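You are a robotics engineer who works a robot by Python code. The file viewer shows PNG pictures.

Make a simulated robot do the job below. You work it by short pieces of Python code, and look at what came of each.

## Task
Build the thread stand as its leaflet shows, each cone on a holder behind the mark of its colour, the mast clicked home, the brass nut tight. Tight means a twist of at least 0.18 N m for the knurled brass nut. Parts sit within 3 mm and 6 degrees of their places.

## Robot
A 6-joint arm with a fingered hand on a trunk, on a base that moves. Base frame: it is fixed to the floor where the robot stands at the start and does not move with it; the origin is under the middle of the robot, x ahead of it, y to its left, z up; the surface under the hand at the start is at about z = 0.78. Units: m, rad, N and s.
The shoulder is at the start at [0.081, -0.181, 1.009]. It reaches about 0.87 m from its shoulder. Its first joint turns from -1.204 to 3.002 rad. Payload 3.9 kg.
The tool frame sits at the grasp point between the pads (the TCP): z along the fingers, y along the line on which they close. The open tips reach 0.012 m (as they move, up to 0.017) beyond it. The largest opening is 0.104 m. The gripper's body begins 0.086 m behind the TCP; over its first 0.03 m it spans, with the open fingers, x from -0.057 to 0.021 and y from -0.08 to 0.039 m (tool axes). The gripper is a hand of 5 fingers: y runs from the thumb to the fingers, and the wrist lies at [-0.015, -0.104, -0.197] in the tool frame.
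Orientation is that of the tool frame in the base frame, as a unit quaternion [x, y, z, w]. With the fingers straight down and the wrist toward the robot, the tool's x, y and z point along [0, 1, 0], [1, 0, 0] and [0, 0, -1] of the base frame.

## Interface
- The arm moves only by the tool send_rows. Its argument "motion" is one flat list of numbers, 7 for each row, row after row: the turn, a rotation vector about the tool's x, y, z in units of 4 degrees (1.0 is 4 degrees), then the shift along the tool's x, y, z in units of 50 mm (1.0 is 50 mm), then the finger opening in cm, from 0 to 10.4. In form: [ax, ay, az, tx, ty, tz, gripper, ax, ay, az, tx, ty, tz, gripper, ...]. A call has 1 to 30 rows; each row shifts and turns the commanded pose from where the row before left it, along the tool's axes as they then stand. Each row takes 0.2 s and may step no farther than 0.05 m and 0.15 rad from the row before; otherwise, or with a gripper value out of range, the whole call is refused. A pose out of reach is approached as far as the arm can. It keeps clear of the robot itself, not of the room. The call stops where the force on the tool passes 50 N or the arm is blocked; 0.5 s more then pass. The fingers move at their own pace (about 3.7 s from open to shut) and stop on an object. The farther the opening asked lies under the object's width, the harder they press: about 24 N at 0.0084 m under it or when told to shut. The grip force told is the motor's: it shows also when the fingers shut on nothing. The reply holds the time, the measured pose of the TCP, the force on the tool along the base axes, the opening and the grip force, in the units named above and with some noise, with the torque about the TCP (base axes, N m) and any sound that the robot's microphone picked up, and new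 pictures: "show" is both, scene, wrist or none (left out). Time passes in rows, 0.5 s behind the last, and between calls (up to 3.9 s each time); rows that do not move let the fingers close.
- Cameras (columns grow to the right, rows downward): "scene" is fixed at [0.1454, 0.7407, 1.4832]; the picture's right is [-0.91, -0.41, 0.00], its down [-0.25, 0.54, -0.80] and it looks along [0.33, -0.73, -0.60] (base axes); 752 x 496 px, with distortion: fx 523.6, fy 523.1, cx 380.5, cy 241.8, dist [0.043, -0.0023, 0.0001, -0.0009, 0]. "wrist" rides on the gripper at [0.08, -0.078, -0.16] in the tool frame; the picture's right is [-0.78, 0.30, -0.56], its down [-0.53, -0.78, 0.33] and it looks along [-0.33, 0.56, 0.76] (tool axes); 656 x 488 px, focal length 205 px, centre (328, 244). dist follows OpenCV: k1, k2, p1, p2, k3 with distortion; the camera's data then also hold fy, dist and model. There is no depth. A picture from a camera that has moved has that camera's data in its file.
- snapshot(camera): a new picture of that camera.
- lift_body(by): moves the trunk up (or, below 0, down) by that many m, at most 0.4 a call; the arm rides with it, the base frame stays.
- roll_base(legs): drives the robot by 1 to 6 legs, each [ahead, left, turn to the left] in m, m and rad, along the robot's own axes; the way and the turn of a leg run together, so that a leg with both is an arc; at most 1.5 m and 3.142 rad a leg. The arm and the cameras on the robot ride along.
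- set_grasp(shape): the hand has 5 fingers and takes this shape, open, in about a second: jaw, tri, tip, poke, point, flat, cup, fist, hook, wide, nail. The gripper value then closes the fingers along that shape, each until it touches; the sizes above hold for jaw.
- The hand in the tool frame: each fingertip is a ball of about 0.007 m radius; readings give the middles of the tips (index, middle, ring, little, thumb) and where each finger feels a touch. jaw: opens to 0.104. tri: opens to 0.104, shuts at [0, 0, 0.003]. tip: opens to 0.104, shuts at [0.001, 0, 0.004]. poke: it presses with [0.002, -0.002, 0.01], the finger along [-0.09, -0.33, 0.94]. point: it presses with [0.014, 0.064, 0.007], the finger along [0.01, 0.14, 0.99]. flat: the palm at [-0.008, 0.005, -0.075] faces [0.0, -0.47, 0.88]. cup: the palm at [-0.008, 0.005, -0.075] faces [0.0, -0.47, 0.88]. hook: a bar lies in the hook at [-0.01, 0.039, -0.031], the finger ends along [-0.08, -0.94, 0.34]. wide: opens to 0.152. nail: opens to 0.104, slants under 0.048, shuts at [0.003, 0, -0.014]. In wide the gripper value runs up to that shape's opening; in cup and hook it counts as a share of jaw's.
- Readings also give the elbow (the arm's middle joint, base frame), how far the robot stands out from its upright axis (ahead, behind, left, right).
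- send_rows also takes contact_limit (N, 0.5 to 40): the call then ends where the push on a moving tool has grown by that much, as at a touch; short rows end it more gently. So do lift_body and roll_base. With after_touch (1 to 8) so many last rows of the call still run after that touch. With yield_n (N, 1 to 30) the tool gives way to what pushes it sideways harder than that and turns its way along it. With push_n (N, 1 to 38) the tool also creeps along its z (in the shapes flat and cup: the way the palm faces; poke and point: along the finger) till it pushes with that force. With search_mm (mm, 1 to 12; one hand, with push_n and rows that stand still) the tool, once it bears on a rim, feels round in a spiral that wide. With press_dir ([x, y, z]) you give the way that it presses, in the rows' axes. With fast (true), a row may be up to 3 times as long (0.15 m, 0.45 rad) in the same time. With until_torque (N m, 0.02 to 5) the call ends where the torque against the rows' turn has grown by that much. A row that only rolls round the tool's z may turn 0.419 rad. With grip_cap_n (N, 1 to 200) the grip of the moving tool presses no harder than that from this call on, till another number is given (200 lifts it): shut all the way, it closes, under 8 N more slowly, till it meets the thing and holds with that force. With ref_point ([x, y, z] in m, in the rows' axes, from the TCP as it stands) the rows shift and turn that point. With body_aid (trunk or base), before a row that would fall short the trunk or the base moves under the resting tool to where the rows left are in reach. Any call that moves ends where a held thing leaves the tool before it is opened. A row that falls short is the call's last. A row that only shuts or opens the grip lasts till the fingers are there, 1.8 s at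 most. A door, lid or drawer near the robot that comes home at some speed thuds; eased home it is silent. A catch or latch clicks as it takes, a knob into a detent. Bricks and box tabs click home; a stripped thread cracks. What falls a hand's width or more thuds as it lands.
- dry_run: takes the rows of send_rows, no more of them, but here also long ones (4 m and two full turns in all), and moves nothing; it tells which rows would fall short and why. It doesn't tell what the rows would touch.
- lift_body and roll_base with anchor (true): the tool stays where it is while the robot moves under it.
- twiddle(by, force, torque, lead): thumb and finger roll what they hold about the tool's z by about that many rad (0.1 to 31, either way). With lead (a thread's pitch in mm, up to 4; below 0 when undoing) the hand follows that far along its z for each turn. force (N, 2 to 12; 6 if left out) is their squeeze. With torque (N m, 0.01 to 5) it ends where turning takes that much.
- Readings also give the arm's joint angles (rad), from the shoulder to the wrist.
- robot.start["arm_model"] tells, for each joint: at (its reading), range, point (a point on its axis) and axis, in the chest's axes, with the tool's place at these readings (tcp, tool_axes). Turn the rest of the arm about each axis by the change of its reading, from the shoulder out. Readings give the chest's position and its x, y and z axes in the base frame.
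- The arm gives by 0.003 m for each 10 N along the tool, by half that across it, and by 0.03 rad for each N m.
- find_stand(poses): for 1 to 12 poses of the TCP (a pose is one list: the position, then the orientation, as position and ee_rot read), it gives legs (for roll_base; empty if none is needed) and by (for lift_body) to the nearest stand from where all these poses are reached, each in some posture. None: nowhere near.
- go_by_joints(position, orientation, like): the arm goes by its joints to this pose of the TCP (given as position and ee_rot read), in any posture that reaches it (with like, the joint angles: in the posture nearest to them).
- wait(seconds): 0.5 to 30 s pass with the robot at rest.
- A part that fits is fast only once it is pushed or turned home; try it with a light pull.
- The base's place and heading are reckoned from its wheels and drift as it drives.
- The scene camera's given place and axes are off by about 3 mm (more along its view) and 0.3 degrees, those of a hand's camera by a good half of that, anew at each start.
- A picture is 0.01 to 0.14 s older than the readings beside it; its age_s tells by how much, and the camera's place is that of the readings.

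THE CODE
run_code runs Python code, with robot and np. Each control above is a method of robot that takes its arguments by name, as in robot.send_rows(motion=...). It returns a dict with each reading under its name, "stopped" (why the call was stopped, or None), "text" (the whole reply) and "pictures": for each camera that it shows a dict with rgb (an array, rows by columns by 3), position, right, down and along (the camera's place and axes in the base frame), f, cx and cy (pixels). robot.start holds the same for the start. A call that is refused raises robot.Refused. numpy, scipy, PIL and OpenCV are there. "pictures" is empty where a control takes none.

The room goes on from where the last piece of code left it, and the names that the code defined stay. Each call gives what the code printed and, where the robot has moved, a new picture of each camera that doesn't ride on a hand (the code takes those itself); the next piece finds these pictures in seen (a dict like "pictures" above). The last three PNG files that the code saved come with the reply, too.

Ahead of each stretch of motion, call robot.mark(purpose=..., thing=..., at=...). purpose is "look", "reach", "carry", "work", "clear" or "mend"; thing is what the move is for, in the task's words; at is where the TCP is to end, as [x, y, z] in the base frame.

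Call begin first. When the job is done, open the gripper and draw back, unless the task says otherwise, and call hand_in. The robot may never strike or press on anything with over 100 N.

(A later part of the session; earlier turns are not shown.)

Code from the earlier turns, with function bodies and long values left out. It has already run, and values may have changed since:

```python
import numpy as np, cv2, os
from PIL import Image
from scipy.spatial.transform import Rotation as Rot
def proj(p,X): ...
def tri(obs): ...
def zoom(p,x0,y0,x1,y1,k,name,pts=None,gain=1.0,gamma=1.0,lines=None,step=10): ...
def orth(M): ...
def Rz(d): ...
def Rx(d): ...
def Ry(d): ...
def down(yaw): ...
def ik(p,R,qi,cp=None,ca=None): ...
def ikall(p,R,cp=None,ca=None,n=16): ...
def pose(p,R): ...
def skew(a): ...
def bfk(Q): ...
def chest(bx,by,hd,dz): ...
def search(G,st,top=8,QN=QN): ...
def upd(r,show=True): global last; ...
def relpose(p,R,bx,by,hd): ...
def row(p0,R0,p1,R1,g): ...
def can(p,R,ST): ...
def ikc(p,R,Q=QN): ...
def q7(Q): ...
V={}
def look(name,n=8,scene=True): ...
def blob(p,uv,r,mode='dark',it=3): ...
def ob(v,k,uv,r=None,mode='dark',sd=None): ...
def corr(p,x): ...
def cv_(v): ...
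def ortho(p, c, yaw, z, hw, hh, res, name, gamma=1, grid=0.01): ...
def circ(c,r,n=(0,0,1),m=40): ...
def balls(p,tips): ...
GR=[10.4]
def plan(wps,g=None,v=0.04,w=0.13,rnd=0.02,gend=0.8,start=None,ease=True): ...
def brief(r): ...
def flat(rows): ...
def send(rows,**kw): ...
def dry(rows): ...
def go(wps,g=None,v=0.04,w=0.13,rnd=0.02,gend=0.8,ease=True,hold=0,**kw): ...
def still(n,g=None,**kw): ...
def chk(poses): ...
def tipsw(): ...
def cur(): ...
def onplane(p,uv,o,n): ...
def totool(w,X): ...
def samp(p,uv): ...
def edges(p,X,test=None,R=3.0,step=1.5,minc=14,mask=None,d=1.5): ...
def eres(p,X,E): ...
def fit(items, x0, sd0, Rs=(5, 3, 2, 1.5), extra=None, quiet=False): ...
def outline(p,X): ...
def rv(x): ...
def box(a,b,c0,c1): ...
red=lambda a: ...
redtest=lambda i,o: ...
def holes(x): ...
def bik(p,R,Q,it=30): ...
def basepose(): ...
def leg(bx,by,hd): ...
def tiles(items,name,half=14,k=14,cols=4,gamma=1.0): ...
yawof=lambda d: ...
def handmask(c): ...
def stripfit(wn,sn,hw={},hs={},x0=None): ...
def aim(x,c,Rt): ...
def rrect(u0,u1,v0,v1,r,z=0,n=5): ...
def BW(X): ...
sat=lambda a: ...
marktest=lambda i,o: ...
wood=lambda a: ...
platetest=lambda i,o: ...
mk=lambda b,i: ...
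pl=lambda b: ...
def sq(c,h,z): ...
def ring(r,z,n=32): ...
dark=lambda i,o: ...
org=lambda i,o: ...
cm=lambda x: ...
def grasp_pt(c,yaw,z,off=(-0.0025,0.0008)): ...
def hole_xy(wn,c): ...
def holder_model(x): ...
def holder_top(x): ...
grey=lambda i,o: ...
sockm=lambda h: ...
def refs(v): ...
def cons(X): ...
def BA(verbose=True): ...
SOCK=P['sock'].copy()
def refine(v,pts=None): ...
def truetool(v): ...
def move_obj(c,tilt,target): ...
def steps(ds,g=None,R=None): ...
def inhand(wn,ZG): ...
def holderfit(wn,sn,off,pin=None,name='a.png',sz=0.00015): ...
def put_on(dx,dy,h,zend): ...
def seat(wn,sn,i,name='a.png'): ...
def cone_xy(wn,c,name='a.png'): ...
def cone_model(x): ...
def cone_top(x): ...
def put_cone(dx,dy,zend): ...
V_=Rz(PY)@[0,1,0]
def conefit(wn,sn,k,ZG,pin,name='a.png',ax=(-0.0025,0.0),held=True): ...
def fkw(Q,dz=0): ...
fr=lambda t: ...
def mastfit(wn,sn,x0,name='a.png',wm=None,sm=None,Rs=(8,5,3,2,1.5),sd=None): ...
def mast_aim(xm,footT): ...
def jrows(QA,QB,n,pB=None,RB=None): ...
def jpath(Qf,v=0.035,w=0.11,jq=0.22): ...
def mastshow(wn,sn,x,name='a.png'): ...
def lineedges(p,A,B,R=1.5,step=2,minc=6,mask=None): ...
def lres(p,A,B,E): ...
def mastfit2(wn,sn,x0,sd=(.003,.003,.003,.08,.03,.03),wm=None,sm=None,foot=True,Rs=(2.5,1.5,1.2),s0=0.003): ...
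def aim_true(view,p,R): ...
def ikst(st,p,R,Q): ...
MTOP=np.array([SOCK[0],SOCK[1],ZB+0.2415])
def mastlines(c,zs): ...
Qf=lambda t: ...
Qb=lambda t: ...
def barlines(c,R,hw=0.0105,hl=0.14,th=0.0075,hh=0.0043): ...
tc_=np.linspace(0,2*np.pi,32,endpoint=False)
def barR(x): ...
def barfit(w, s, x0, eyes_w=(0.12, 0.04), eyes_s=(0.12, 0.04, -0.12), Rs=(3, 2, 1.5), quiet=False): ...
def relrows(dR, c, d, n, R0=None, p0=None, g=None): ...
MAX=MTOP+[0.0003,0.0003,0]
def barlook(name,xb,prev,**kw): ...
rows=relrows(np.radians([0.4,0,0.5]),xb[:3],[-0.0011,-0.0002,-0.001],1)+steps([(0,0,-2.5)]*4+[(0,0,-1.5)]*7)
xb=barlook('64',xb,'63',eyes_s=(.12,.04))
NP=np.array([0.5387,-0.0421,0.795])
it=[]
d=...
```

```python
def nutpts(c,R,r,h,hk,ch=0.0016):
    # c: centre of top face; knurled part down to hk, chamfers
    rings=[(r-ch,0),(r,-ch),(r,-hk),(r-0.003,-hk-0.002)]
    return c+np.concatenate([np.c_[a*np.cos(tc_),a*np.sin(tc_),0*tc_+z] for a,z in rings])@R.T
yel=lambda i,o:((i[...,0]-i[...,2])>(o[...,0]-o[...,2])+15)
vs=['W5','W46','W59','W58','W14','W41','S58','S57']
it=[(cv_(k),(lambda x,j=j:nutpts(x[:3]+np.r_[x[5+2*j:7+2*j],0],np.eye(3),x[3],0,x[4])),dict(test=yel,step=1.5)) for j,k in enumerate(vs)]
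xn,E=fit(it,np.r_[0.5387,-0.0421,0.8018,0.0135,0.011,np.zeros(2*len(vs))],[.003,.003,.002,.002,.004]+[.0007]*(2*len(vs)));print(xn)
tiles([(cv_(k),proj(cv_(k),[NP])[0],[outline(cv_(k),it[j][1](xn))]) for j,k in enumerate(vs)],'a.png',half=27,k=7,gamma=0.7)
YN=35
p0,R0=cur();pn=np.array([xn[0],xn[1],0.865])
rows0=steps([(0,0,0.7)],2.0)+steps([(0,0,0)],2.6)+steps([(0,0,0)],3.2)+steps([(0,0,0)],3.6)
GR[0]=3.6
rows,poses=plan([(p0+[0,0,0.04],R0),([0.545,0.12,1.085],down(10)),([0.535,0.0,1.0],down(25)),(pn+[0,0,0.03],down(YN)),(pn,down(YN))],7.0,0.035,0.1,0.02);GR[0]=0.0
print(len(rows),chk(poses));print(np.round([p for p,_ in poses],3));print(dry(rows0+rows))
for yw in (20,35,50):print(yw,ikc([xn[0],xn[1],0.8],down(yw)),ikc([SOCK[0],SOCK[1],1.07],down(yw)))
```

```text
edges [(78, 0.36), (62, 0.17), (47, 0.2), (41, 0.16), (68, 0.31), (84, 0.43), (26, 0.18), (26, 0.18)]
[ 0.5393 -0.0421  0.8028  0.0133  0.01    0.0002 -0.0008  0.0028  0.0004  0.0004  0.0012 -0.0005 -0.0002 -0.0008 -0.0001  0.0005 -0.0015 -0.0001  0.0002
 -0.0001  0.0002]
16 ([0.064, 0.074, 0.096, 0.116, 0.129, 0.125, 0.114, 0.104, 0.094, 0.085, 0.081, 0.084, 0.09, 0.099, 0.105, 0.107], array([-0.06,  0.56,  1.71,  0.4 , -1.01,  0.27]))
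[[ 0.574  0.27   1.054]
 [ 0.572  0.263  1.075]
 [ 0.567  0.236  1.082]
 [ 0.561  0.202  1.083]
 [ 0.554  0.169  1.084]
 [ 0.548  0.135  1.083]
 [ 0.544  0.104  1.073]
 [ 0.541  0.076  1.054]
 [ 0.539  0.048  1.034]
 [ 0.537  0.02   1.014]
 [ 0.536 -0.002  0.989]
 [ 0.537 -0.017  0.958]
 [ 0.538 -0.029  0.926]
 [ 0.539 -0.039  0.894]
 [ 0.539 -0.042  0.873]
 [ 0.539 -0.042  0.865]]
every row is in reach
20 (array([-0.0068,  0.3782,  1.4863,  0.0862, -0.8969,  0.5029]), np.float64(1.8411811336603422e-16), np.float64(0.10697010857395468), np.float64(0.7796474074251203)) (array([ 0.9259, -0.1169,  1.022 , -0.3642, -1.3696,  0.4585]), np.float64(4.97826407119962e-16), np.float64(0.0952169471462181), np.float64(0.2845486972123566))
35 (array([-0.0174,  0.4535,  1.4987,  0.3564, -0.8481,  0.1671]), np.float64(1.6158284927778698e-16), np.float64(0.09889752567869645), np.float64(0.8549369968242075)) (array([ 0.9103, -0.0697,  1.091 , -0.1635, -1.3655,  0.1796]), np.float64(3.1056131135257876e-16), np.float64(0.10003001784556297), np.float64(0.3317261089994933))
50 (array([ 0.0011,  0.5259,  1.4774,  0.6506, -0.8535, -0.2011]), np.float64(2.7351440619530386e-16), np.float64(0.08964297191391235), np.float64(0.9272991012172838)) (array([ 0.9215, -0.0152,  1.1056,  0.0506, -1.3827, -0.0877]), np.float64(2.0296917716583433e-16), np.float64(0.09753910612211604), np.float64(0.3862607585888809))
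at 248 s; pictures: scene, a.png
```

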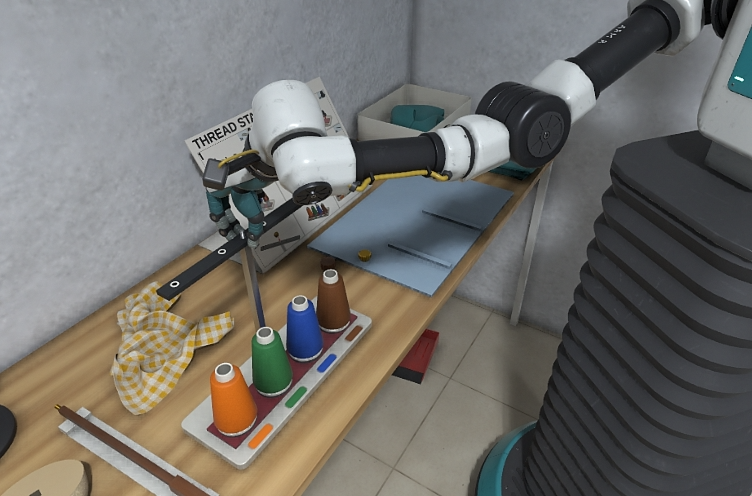

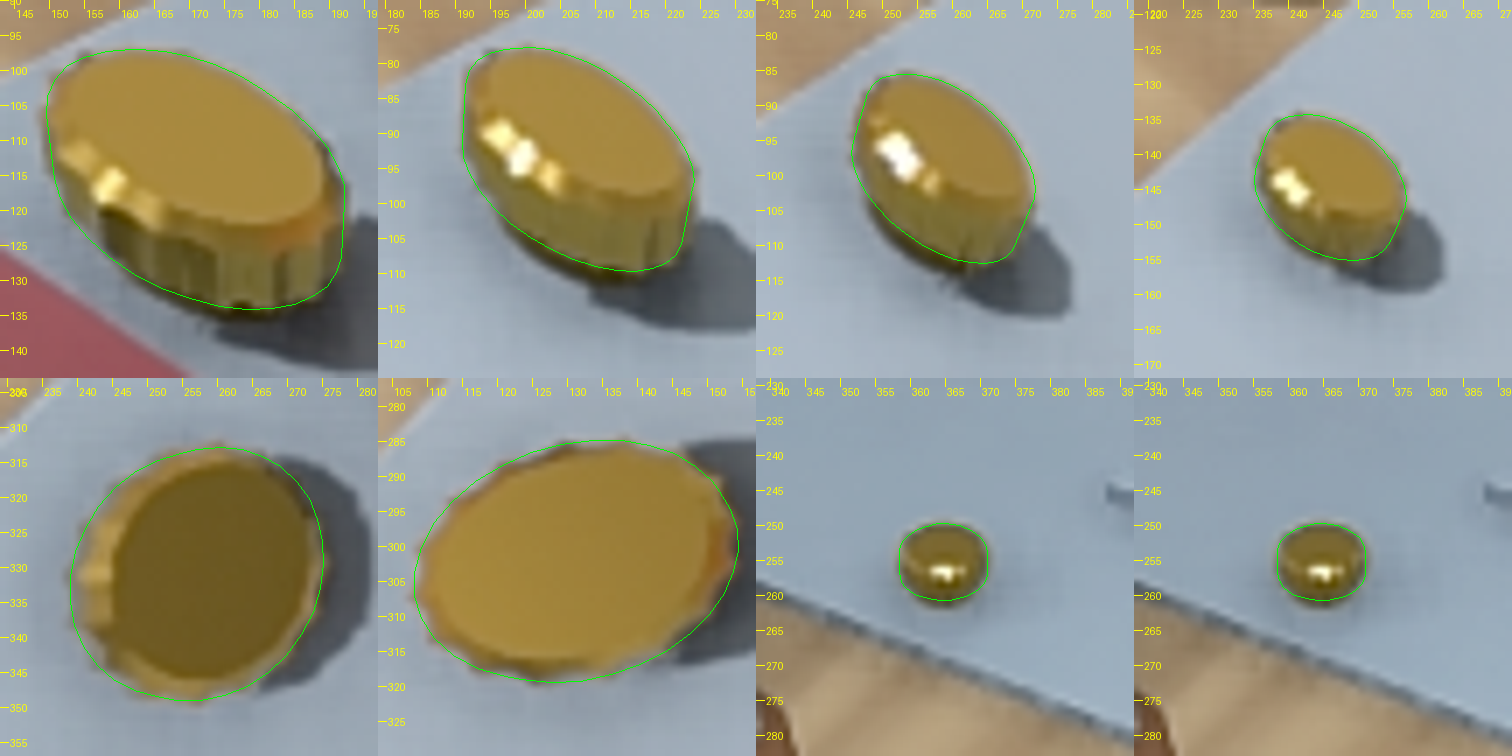

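```python
YN=18
pn=np.array([xn[0],xn[1],0.86])
GR[0]=3.6
rowsA,posesA=plan([(p0+[0,0,0.045],R0),([0.548,0.11,1.09],down(4)),([0.538,0.0,1.0],down(12)),(pn+[0,0,0.03],down(YN)),(pn,down(YN))],9.0,0.035,0.1,0.02,gend=1.0);GR[0]=0.0
t=dry(rows0+rowsA);print(t,np.round([p for p,_ in posesA][:8],3))
assert 'every row' in t
robot.mark(purpose="clear",thing="guide bar",at=[float(v) for v in p0+[0,0,0.045]])
r=send(rows0)
W,S=look('65',6);refine('W65');xb=barfit(cv_('W65'),cv_('S65'),xb,eyes_s=(.12,.04))
robot.mark(purpose="reach",thing="brass nut",at=[float(xn[0]),float(xn[1]),0.802])
r=send(rowsA)
r=upd(robot.set_grasp(shape='tip'),False);brief(r);GR[0]=min(10.4,r['finger_gap']*100)
W,S=look('66',10);w=cv_('W66');s=cv_('S66')
x66,E=fit([(w,lambda x:nutpts(np.r_[x,xn[2]],np.eye(3),xn[3],0,xn[4]),dict(test=yel))],xn[:2],[.004,.004]);print(x66,x66-xn[:2])
xb66=barfit(None,s,xb)
Image.fromarray(V['W66']['rgb'].astype(np.uint8)).resize((1312,976),Image.BICUBIC).save('b.png')
```

```text
every row is in reach [[0.574 0.271 1.054]
 [0.573 0.266 1.076]
 [0.57  0.243 1.087]
 [0.564 0.211 1.088]
 [0.559 0.179 1.089]
 [0.554 0.146 1.089]
 [0.549 0.115 1.086]
 [0.546 0.087 1.071]]
time_s: 250.9 | position: [0.5733, 0.2696, 1.0419] | force: [-0.7, -0.4, 0.1] | mean force: [0.31, -0.06, 0.21] | moment: [-0.02, 0.03, 0.0] | finger_gap: 0.0351 | finger_force: 0.0 | fingertips: [[0.0089, 0.0248, 0.0045], [-0.0077, 0.0252, 0.0036], [-0.0249, -0.0071, -0.0566], [-0.0357, -0.0081, -0.0622], [0.0001, -0.0257, 0.0028]] | joint angles: [1.019, -0.173, 0.0, 0.691, -0.66, -1.408, 1.045] | joints allow a turn about the tool's z of: [0.175, -1.745]
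   yaw -8.28 z [-0.009  -0.0263 -0.9996] stopped None
W65 refs 4 left 0.25 fix [-0.     -0.0004  0.0008 -0.0001  0.0023  0.0037]
  edges [(54, 0.14), (40, 0.14), (186, 0.07), (24, 0.55), (22, 0.42), (132, 0.07)]
bar [0.5732 0.2734 1.0425] tilt/yaw deg [ 0.45 -0.48  0.91] [0.0056 0.0107 0.1408 0.0071]
time_s: 255.4 | position: [0.5391, -0.0427, 0.8591] | force: [0.3, 0.5, 0.4] | moment: [-0.01, 0.0, -0.03] | finger_gap: 0.0894 | finger_force: 0.0 | fingertips: [[0.0083, 0.0517, 0.0037], [-0.0092, 0.0508, 0.0043], [-0.0249, -0.0071, -0.0566], [-0.0357, -0.0081, -0.0622], [0.0004, -0.0527, 0.0026]] | joint angles: [-0.028, 0.436, 0.0, 1.695, 0.096, -1.098, 0.581] | joints allow a turn about the tool's z of: [2.618, -2.443]
   yaw 17.73 z [-0.0012 -0.0016 -1.    ] stopped None
time_s: 256.3 | position: [0.539, -0.0428, 0.859] | force: [-0.9, -0.4, 0.4] | moment: [0.0, -0.01, -0.01] | finger_gap: 0.1016 | finger_force: 0.0 | fingertips: [[0.0003, 0.0565, 0.003], [-0.0091, -0.0045, -0.0431], [-0.0249, -0.0071, -0.0566], [-0.0357, -0.0081, -0.0622], [0.0009, -0.0591, 0.0016]] | joint angles: [-0.028, 0.435, 0.0, 1.695, 0.094, -1.098, 0.581]
   yaw 17.73 z [-0.0012 -0.0016 -1.    ] stopped None
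  edges [(47, 0.2)]
[ 0.5408 -0.0416] [0.0015 0.0005]
  edges [(25, 0.19), (22, 0.2), (18, 0.13), (147, 0.06)]
bar [0.5739 0.2734 1.0422] tilt/yaw deg [ 0.08 -0.79  0.56] [0.0058 0.0103 0.1396 0.0079]
at 256 s; pictures: scene, b.png
```

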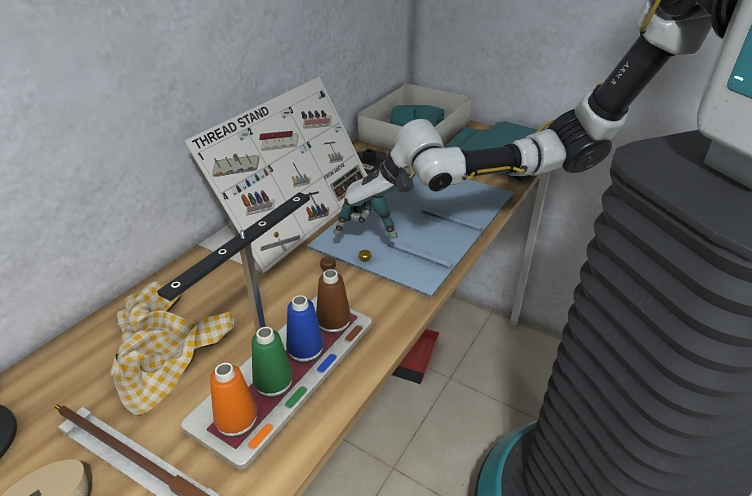

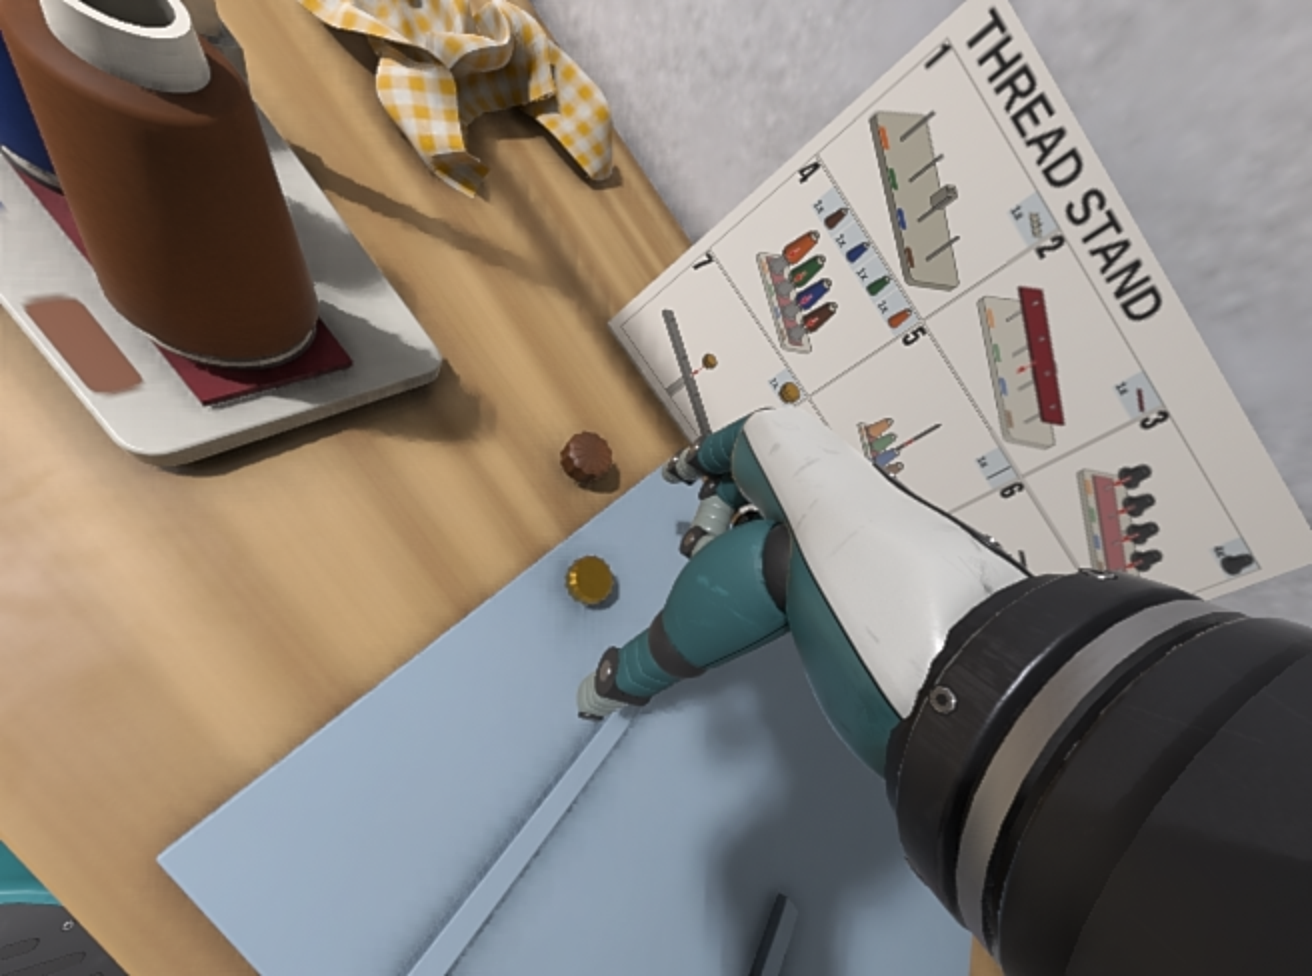

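```python
pg,Rg=grasp_pt(x66,YN,0.8022,off=(0.0007,-0.0005))
r=go([(pg,Rg)],g=3.6,v=0.006,gend=1.0,contact_limit=4)
W,S=look('67',8);w=cv_('W67');s=cv_('S67')
x67,E=fit([(w,lambda x:nutpts(x,np.eye(3),xn[3],0,xn[4]),dict(test=yel))],np.r_[x66,xn[2]],[.004,.004,.0005]);print(x67,totool(W,x67))
zoom(w,280,235,370,325,9,'a.png',lines=[outline(w,nutpts(x67,np.eye(3),xn[3],0,xn[4]))],pts=W['tcp']+np.array(r['fingertips'])[[0,4]]@W['R'].T,gamma=0.8);zoom(s,335,215,395,275,12,'b.png',pts=W['tcp']+np.array(r['fingertips'])[[0,4]]@W['R'].T)
```

```text
time_s: 259.4 | position: [0.5423, -0.0413, 0.8034] | force: [0.1, 0.0, -0.1] | moment: [-0.01, 0.01, 0.01] | finger_gap: 0.0365 | finger_force: 0.0 | fingertips: [[0.0, 0.0233, 0.0039], [-0.0088, -0.0047, -0.0478], [-0.0249, -0.0071, -0.0566], [-0.0362, -0.0074, -0.0617], [-0.0002, -0.027, 0.0028]] | joint angles: [-0.005, 0.37, 0.0, 1.501, 0.047, -0.916, 0.548] | joints allow a turn about the tool's z of: [2.094, -1.92]
   yaw 18.14 z [ 0.0068  0.0025 -1.    ] stopped None
  edges [(57, 0.43)]
[ 0.5413 -0.0422  0.8028] [-0.0006 -0.0012  0.0006]
at 259 s; pictures: scene, a.png, b.png
```

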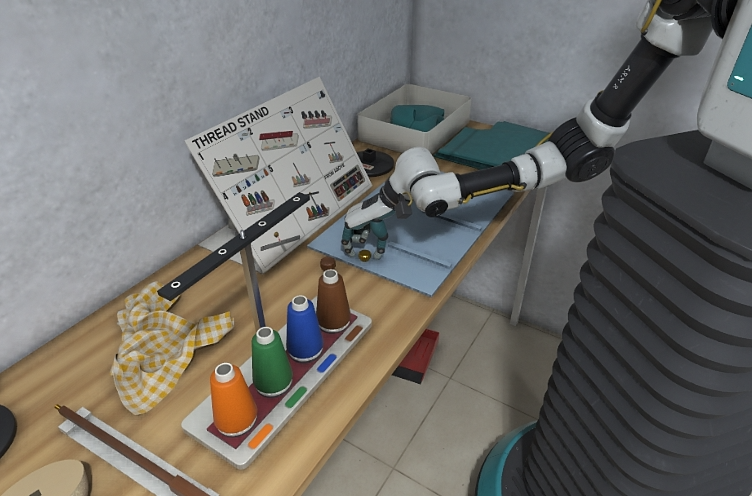

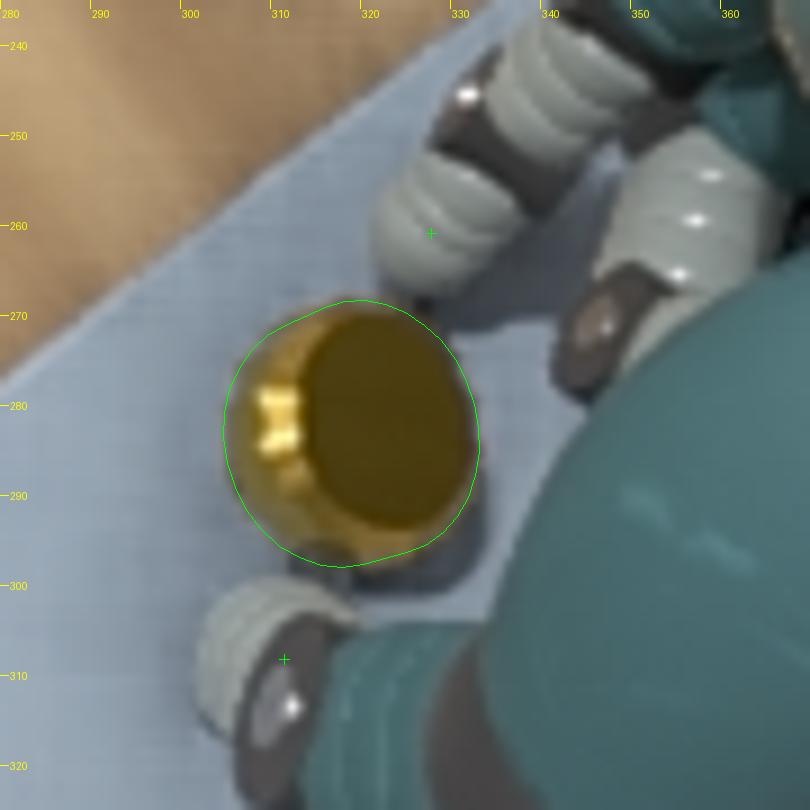

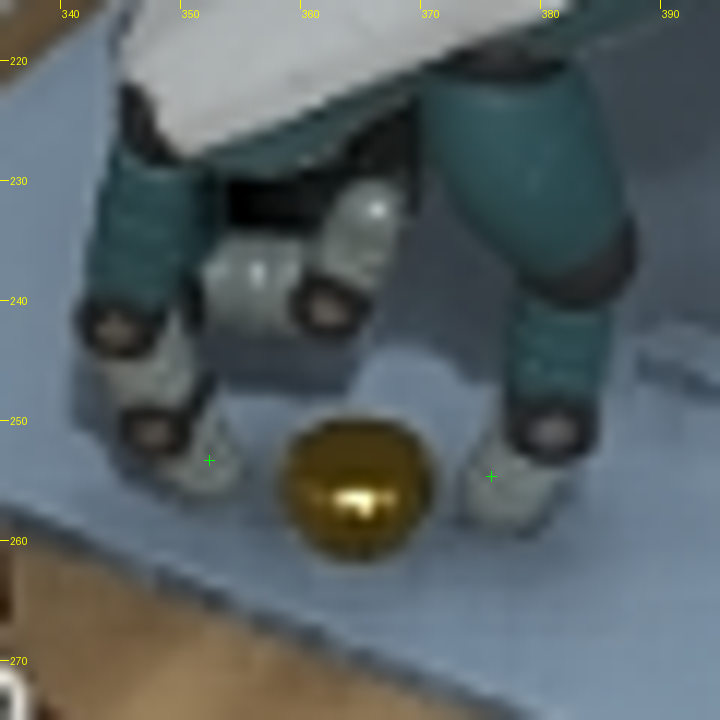

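```python
r=send([[0,0,0,-0.0006/0.05,0,0.0019/0.05,3.2],[0,0,0,0,0,0,0.0]],grip_cap_n=10)
W,S=look('68',8);w=cv_('W68');s=cv_('S68')
x68,E=fit([(w,lambda x:nutpts(x,np.eye(3),xn[3],0,xn[4]),dict(test=yel))],x67,[.004,.004,.0005]);print(x68,totool(W,x68))
zoom(w,280,235,370,325,9,'a.png',lines=[outline(w,nutpts(x68,np.eye(3),xn[3],0,xn[4]))],pts=W['tcp']+np.array(r['fingertips'])[[0,4]]@W['R'].T,gamma=0.8);zoom(s,335,215,395,275,12,'b.png',pts=W['tcp']+np.array(r['fingertips'])[[0,4]]@W['R'].T)
```

```text
time_s: 261.0 | position: [0.5424, -0.0419, 0.8008] | force: [-0.1, 0.7, -0.2] | moment: [0.02, 0.0, 0.02] | finger_gap: 0.023 | finger_force: 10.1 | fingertips: [[0.0007, 0.0173, 0.0038], [-0.0092, -0.0035, -0.0516], [-0.0252, -0.0075, -0.0595], [-0.0358, -0.007, -0.0656], [-0.0001, -0.0202, 0.003]] | touch: [[-0.0007, 0.0114, 0.0035], -, -, -, [0.0, -0.0144, 0.003]] | joint angles: [-0.005, 0.368, 0.0, 1.492, 0.045, -0.908, 0.548] | joints allow a turn about the tool's z of: [2.094, -1.92]
   yaw 18.14 z [ 0.0068  0.0025 -1.    ] stopped None
  edges [(53, 0.35)]
[ 0.5412 -0.0429  0.8028] [-0.0006 -0.0014 -0.002 ]
at 261 s; pictures: scene, a.png, b.png
```

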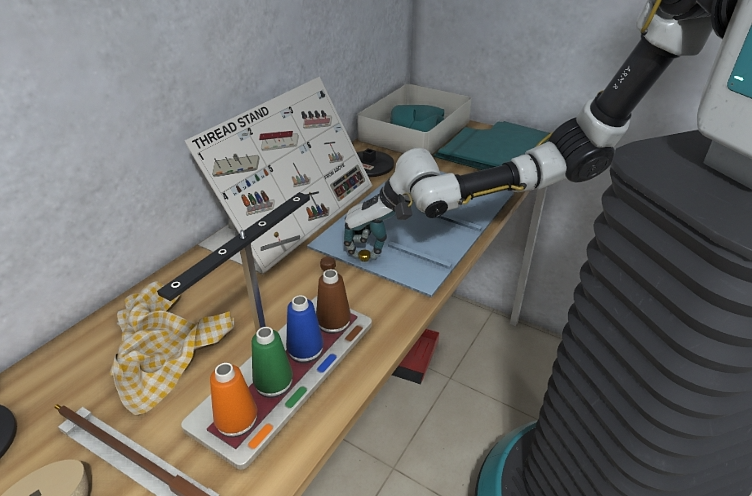

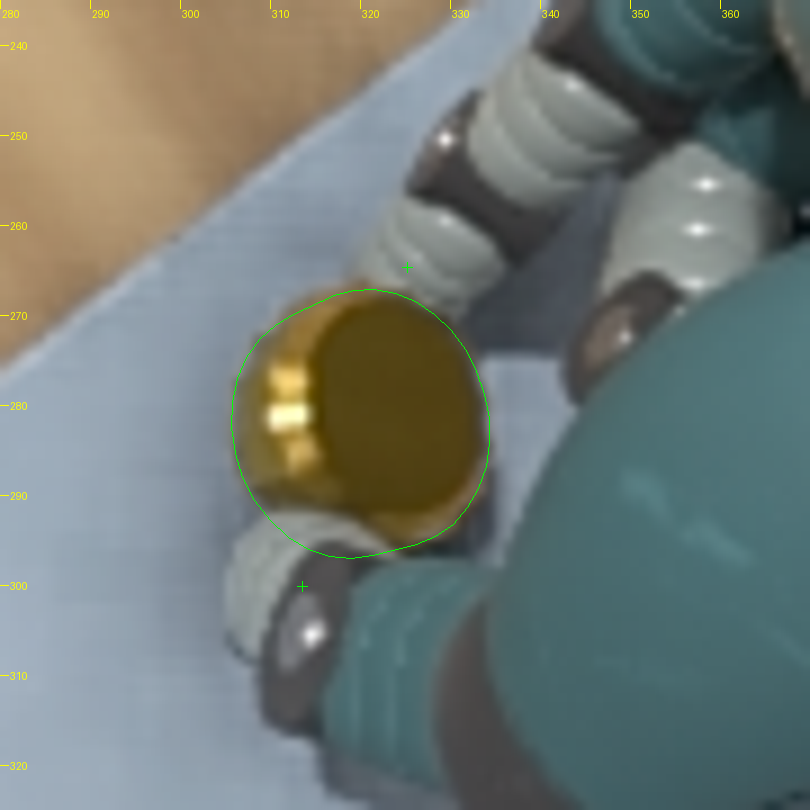

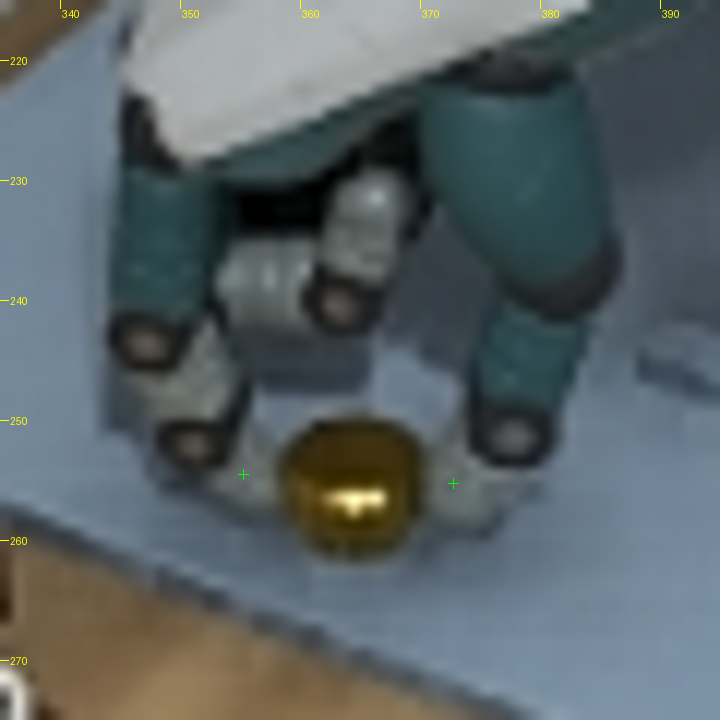

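```python
NT=np.array([-0.0006,-0.0014,-0.002]);STUD=np.array([0.5736,0.2734,1.054])
p0,R0=cur();Rp=down(YN);pt=STUD+[0,0,0.018+0.008]-Rp@NT
wps=[(p0+[0,0,0.05],R0),([0.543,0.0,1.0],Rp),([0.55,0.085,1.10],Rp),(pt-0.025*V_+[0,0,0.022],Rp),(pt,Rp)]
rows,poses=plan(wps,None,0.032,0.1,0.02);print(len(rows),chk(poses));print(np.round([p for p,_ in poses],3)[::2]);t=dry(rows);print(t)
assert 'every row' in t
robot.mark(purpose="carry",thing="brass nut",at=[float(pt[0]),float(pt[1]),1.068])
r=send(rows);W,S=look('69',10);refine('W69');w=cv_('W69');s=cv_('S69');tc,Rt=truetool('W69')
c=tc+Rt@NT;print(c-STUD)
L=lambda p:[outline(p,nutpts(c,np.eye(3),xn[3],0,xn[4]))]+mastlines(STUD,MTOP[2])[-2:]
tiles([(p,proj(p,[c-[0,0,0.015]])[0],L(p) if ov else []) for ov in(1,0) for p in(w,s)],'a.png',half=30,k=10,cols=2,gamma=0.7)
```

```text
19 ([0.11, 0.114, 0.113, 0.107, 0.099, 0.092, 0.087, 0.087, 0.09, 0.094, 0.099, 0.108, 0.119, 0.127, 0.127, 0.118, 0.105, 0.097, 0.093], array([ 0.95, -0.13,  1.  , -0.39, -1.38,  0.5 ]))
[[ 0.542 -0.042  0.812]
 [ 0.542 -0.036  0.869]
 [ 0.543 -0.02   0.929]
 [ 0.543 -0.001  0.989]
 [ 0.546  0.034  1.04 ]
 [ 0.549  0.075  1.086]
 [ 0.556  0.131  1.1  ]
 [ 0.564  0.194  1.1  ]
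 [ 0.572  0.253  1.092]
 [ 0.575  0.274  1.078]]
every row is in reach
time_s: 265.9 | position: [0.5755, 0.2728, 1.0762] | force: [-0.8, 0.0, -0.7] | moment: [0.01, 0.0, 0.0] | finger_gap: 0.0221 | finger_force: 10.4 | fingertips: [[0.0007, 0.0173, 0.0038], [-0.0095, -0.0018, -0.0589], [-0.0248, -0.0036, -0.0663], [-0.037, -0.0051, -0.0704], [0.0018, -0.0199, 0.003]] | touch: [[0.0001, 0.012, 0.0037], -, -, -, [0.0018, -0.0136, 0.0035]] | joint angles: [0.937, -0.127, 0.0, 1.023, -0.394, -1.391, 0.49] | joints allow a turn about the tool's z of: [0.698, -1.396]
   yaw 17.98 z [-0.0004  0.0028 -1.    ] stopped None
W69 refs 4 left 0.28 fix [ 0.0005 -0.      0.0009 -0.0001  0.0039  0.0016]
[ 0.002  -0.0025  0.0242]
at 266 s; pictures: scene, a.png
```

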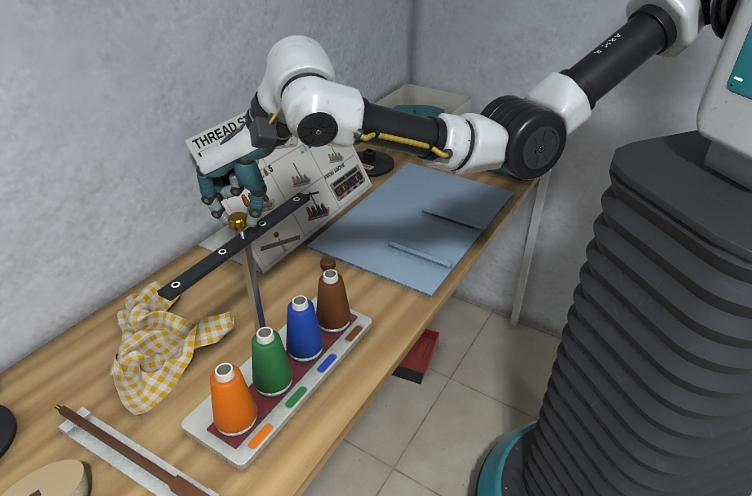

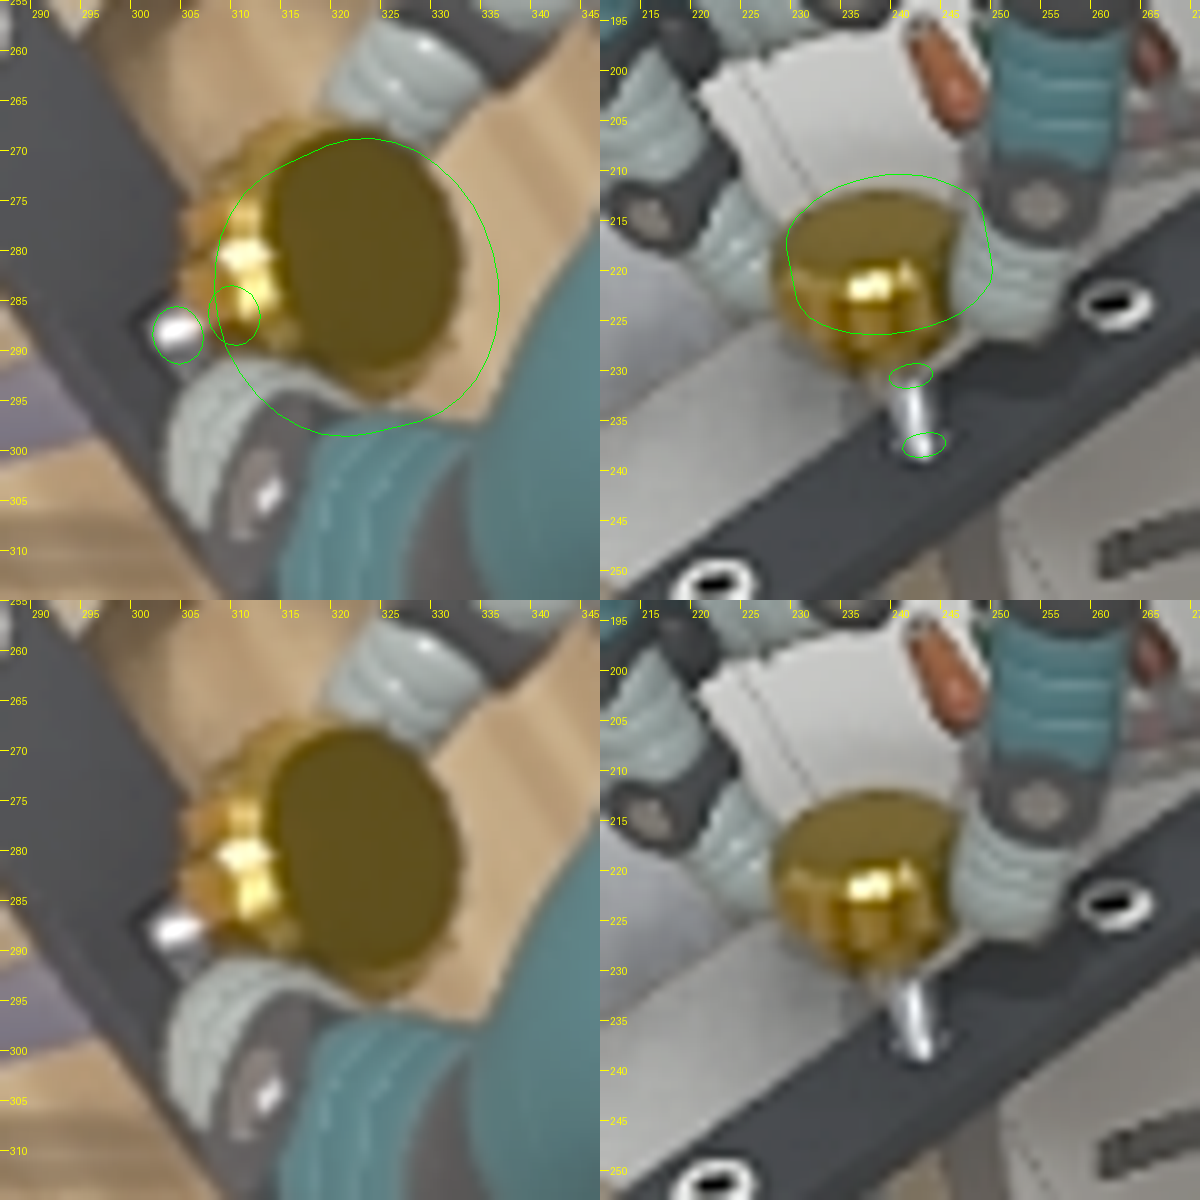

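```python
def topc(c,R,r): return c+np.c_[r*np.cos(tc_),r*np.sin(tc_),0*tc_]@R.T
dk=lambda i,o:(o.mean(-1)>i.mean(-1)+8)
for k in ('W67','W68'):
    p=cv_(k);x,E=fit([(p,lambda x:topc(np.r_[x[:2],xn[2]],rv([x[3],x[4],0]),x[2]),dict(test=dk,step=1,minc=10,d=1.25))],np.r_[x67[:2],0.0113,0,0],[.003,.003,.001,.1,.1],Rs=(2.5,1.5,1.2));print(k,x[:3],np.degrees(x[3:]));RT=x[2]
def nutfit(w,s,x0,name='a.png',ws=None):
    Rn=lambda x:rv([x[3],x[4],0])
    def body(x): return x[:3]+np.concatenate([np.c_[a*np.cos(tc_),a*np.sin(tc_),0*tc_+z] for a,z in[(RT,0),(0.0131,-0.0018),(0.0131,-0.0105),(x[5],-0.018)]])@Rn(x).T
    x=np.array(x0)
    for Rs in((4,3,2),(1.5,1.2)):
        x,E=fit([(w,lambda x:topc(x[:3],Rn(x),RT),dict(test=lambda i,o:dk(i,o)&(i[...,0]>i[...,2]+20)&(i[...,2]<35),step=1,minc=10,d=1.25)),(s,body,dict(test=yel,step=1))],x,[.003,.003,.003,.1,.1,.002],Rs=Rs,quiet=Rs[0]>2)
    b=x[:3]+Rn(x)@[0,0,-0.018]
    print('nut top',x[:3],'tilt',np.round(np.degrees(x[3:5]),1),'rb %.4f'%x[5],'bottom-stud',np.round((b-STUD)*1e3,2))
    tiles([(p,proj(p,[x[:3]-[0,0,0.012]])[0],[outline(p,body(x)),topc(x[:3],Rn(x),RT)]+mastlines(STUD,MTOP[2])[-2:] if ov else []) for ov in(1,0) for p in(w,s)],name,half=26,k=11,cols=2,gamma=0.7)
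    return x,b
c0,_=tri([(w,(323.3,280)),(s,(238.5,216.5))]);print(c0,_)
x69,b69=nutfit(w,s,np.r_[c0,0,0,0.009])
xb69=barfit(w,s,xb66,eyes_w=(.12,.04),eyes_s=(.12,.04,-.04,-.12))
```

```text
edges [(63, 0.11)]
W67 [ 0.5421 -0.0425  0.0113] [1.3997 0.061 ]
  edges [(65, 0.1)]
W68 [ 0.5424 -0.0429  0.0114] [2.2343 0.4565]
[0.5744 0.2747 1.0785] [array([-0.1,  0.3]), array([-0.2, -0.1])]
  edges [(65, 0.14), (52, 0.18)]
nut top [0.5751 0.275  1.0791] tilt [2.4 1.6] rb 0.0098 bottom-stud [0.98 2.39 7.16]
  edges [(35, 0.1), (33, 0.1), (216, 0.09), (25, 0.15), (22, 0.2), (18, 0.25), (18, 0.19), (148, 0.09)]
bar [0.5738 0.2736 1.0424] tilt/yaw deg [ 0.11 -0.93  0.74] [0.0057 0.0105 0.1396 0.0077]
at 266 s; pictures: a.png
```

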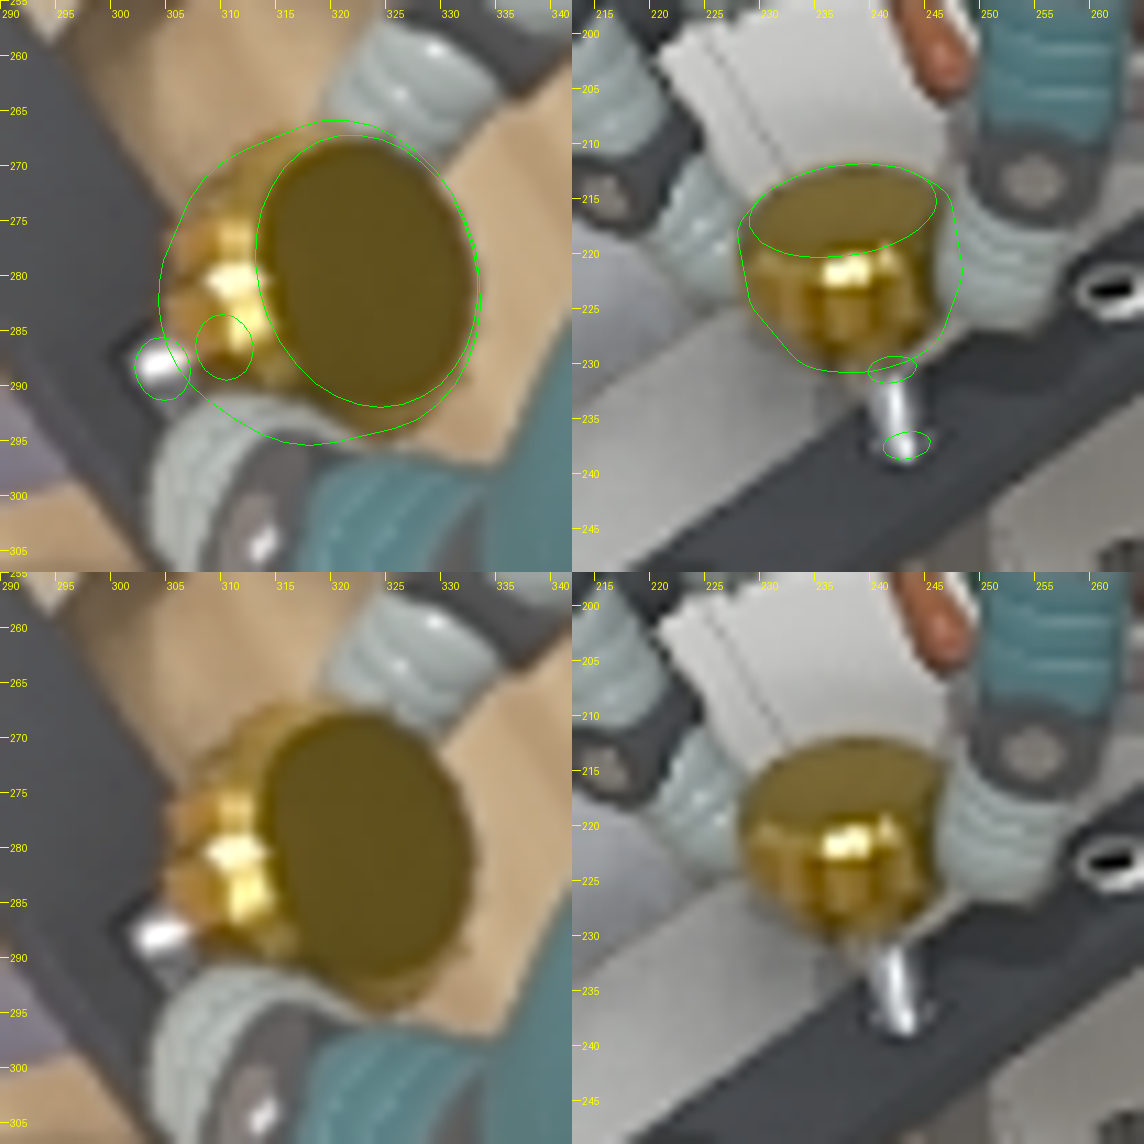

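```python
STUD=np.array([0.5737,0.2735,1.054])
r=send(steps([(-0.8,-1.0,-2),(-0.5,-0.8,-2)]),contact_limit=3)
def nutlook(name,x0):
    W,S=look(name,8);refine('W'+name);return nutfit(cv_('W'+name),cv_('S'+name),x0)
x70,b70=nutlook('70',np.r_[x69[:3]+[-0.0013,-0.0018,-0.004],0,0,0.009])
```

```text
time_s: 266.8 | position: [0.5731, 0.2712, 1.0724] | force: [1.0, 0.2, -0.5] | moment: [0.0, -0.04, -0.04] | finger_gap: 0.0209 | finger_force: 9.7 | fingertips: [[0.0011, 0.0168, 0.0042], [-0.0095, -0.0018, -0.0589], [-0.0248, -0.0036, -0.0663], [-0.037, -0.0051, -0.0704], [0.0018, -0.0201, 0.0035]] | touch: [[0.0002, 0.0123, 0.0037], -, -, -, [0.0016, -0.0137, 0.0032]] | joint angles: [0.925, -0.127, 0.0, 1.037, -0.394, -1.393, 0.489] | joints allow a turn about the tool's z of: [0.698, -1.396]
   yaw 17.98 z [ 0.  0. -1.] stopped None
W70 refs 4 left 0.32 fix [-0.0004  0.0002  0.0003 -0.0014  0.0003  0.0023]
  edges [(64, 0.15), (51, 0.22)]
nut top [0.5739 0.2723 1.0749] tilt [0.4 1.7] rb 0.0081 bottom-stud [-0.31 -1.08  2.86]
at 267 s; pictures: scene, a.png
```

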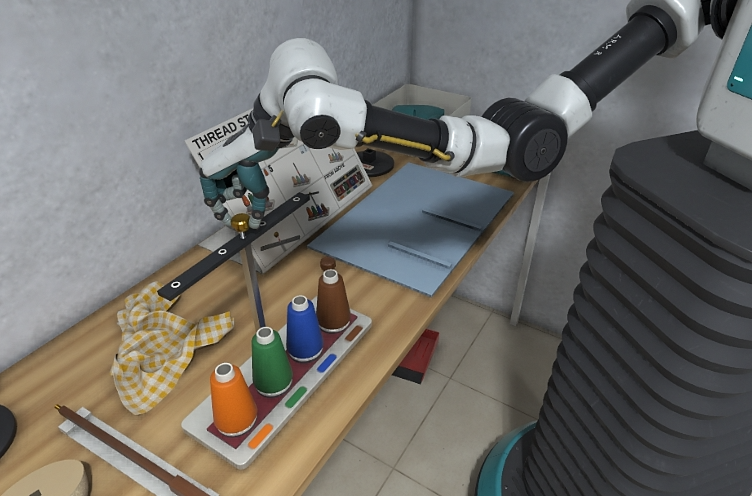

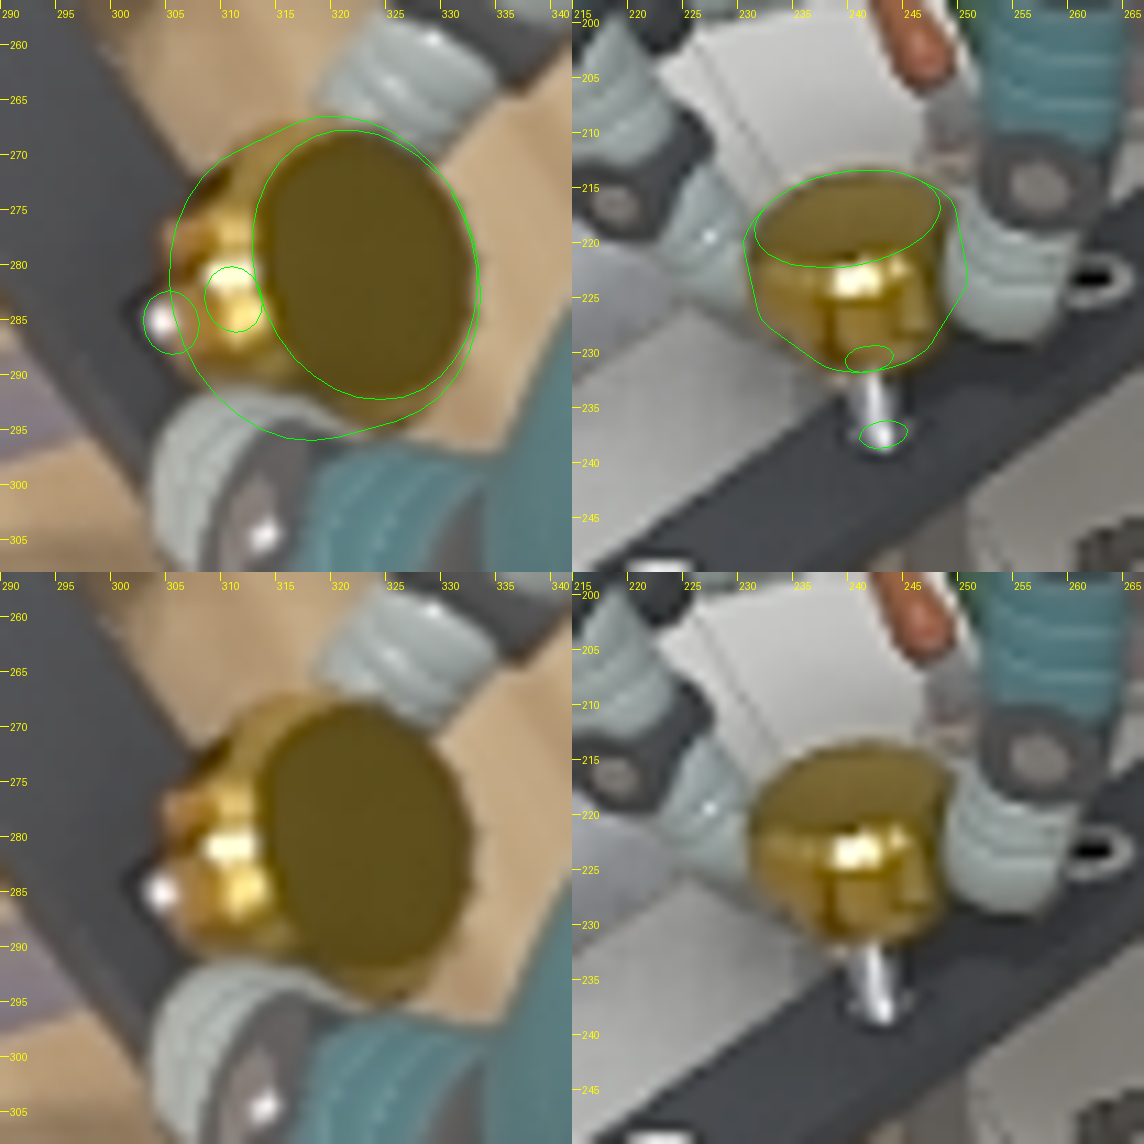

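```python
r=send(steps([(0.2,1.0,-0.8)]+[(0,0,-1)]*9),contact_limit=2.5)
x71,b71=nutlook('71',np.r_[x70[:3]+cur()[0]-V['W70']['tcp'],0,0,0.009])
```

```text
time_s: 269.2 | position: [0.574, 0.2733, 1.0624] | force: [-0.1, -0.1, -0.4] | moment: [-0.01, 0.02, -0.05] | finger_gap: 0.0215 | finger_force: 10.2 | fingertips: [[0.0011, 0.0168, 0.0042], [-0.0095, -0.0018, -0.0589], [-0.0248, -0.0036, -0.0663], [-0.037, -0.0051, -0.0704], [0.0, -0.0198, 0.0028]] | touch: [[0.0001, 0.0116, 0.0045], -, -, -, [0.0005, -0.0141, 0.0032]] | joint angles: [0.918, -0.127, 0.0, 1.019, -0.396, -1.368, 0.497] | joints allow a turn about the tool's z of: [0.698, -1.396]
   yaw 17.98 z [-0.0004  0.0028 -1.    ] stopped None
W71 refs 4 left 0.25 fix [ 0.0001 -0.      0.0008  0.0002  0.0024  0.0015]
  edges [(67, 0.14), (50, 0.15)]
nut top [0.5747 0.273  1.0656] tilt [-1.3  1.6] rb 0.0085 bottom-stud [ 0.53 -0.9  -6.36]
at 269 s; pictures: scene, a.png
```

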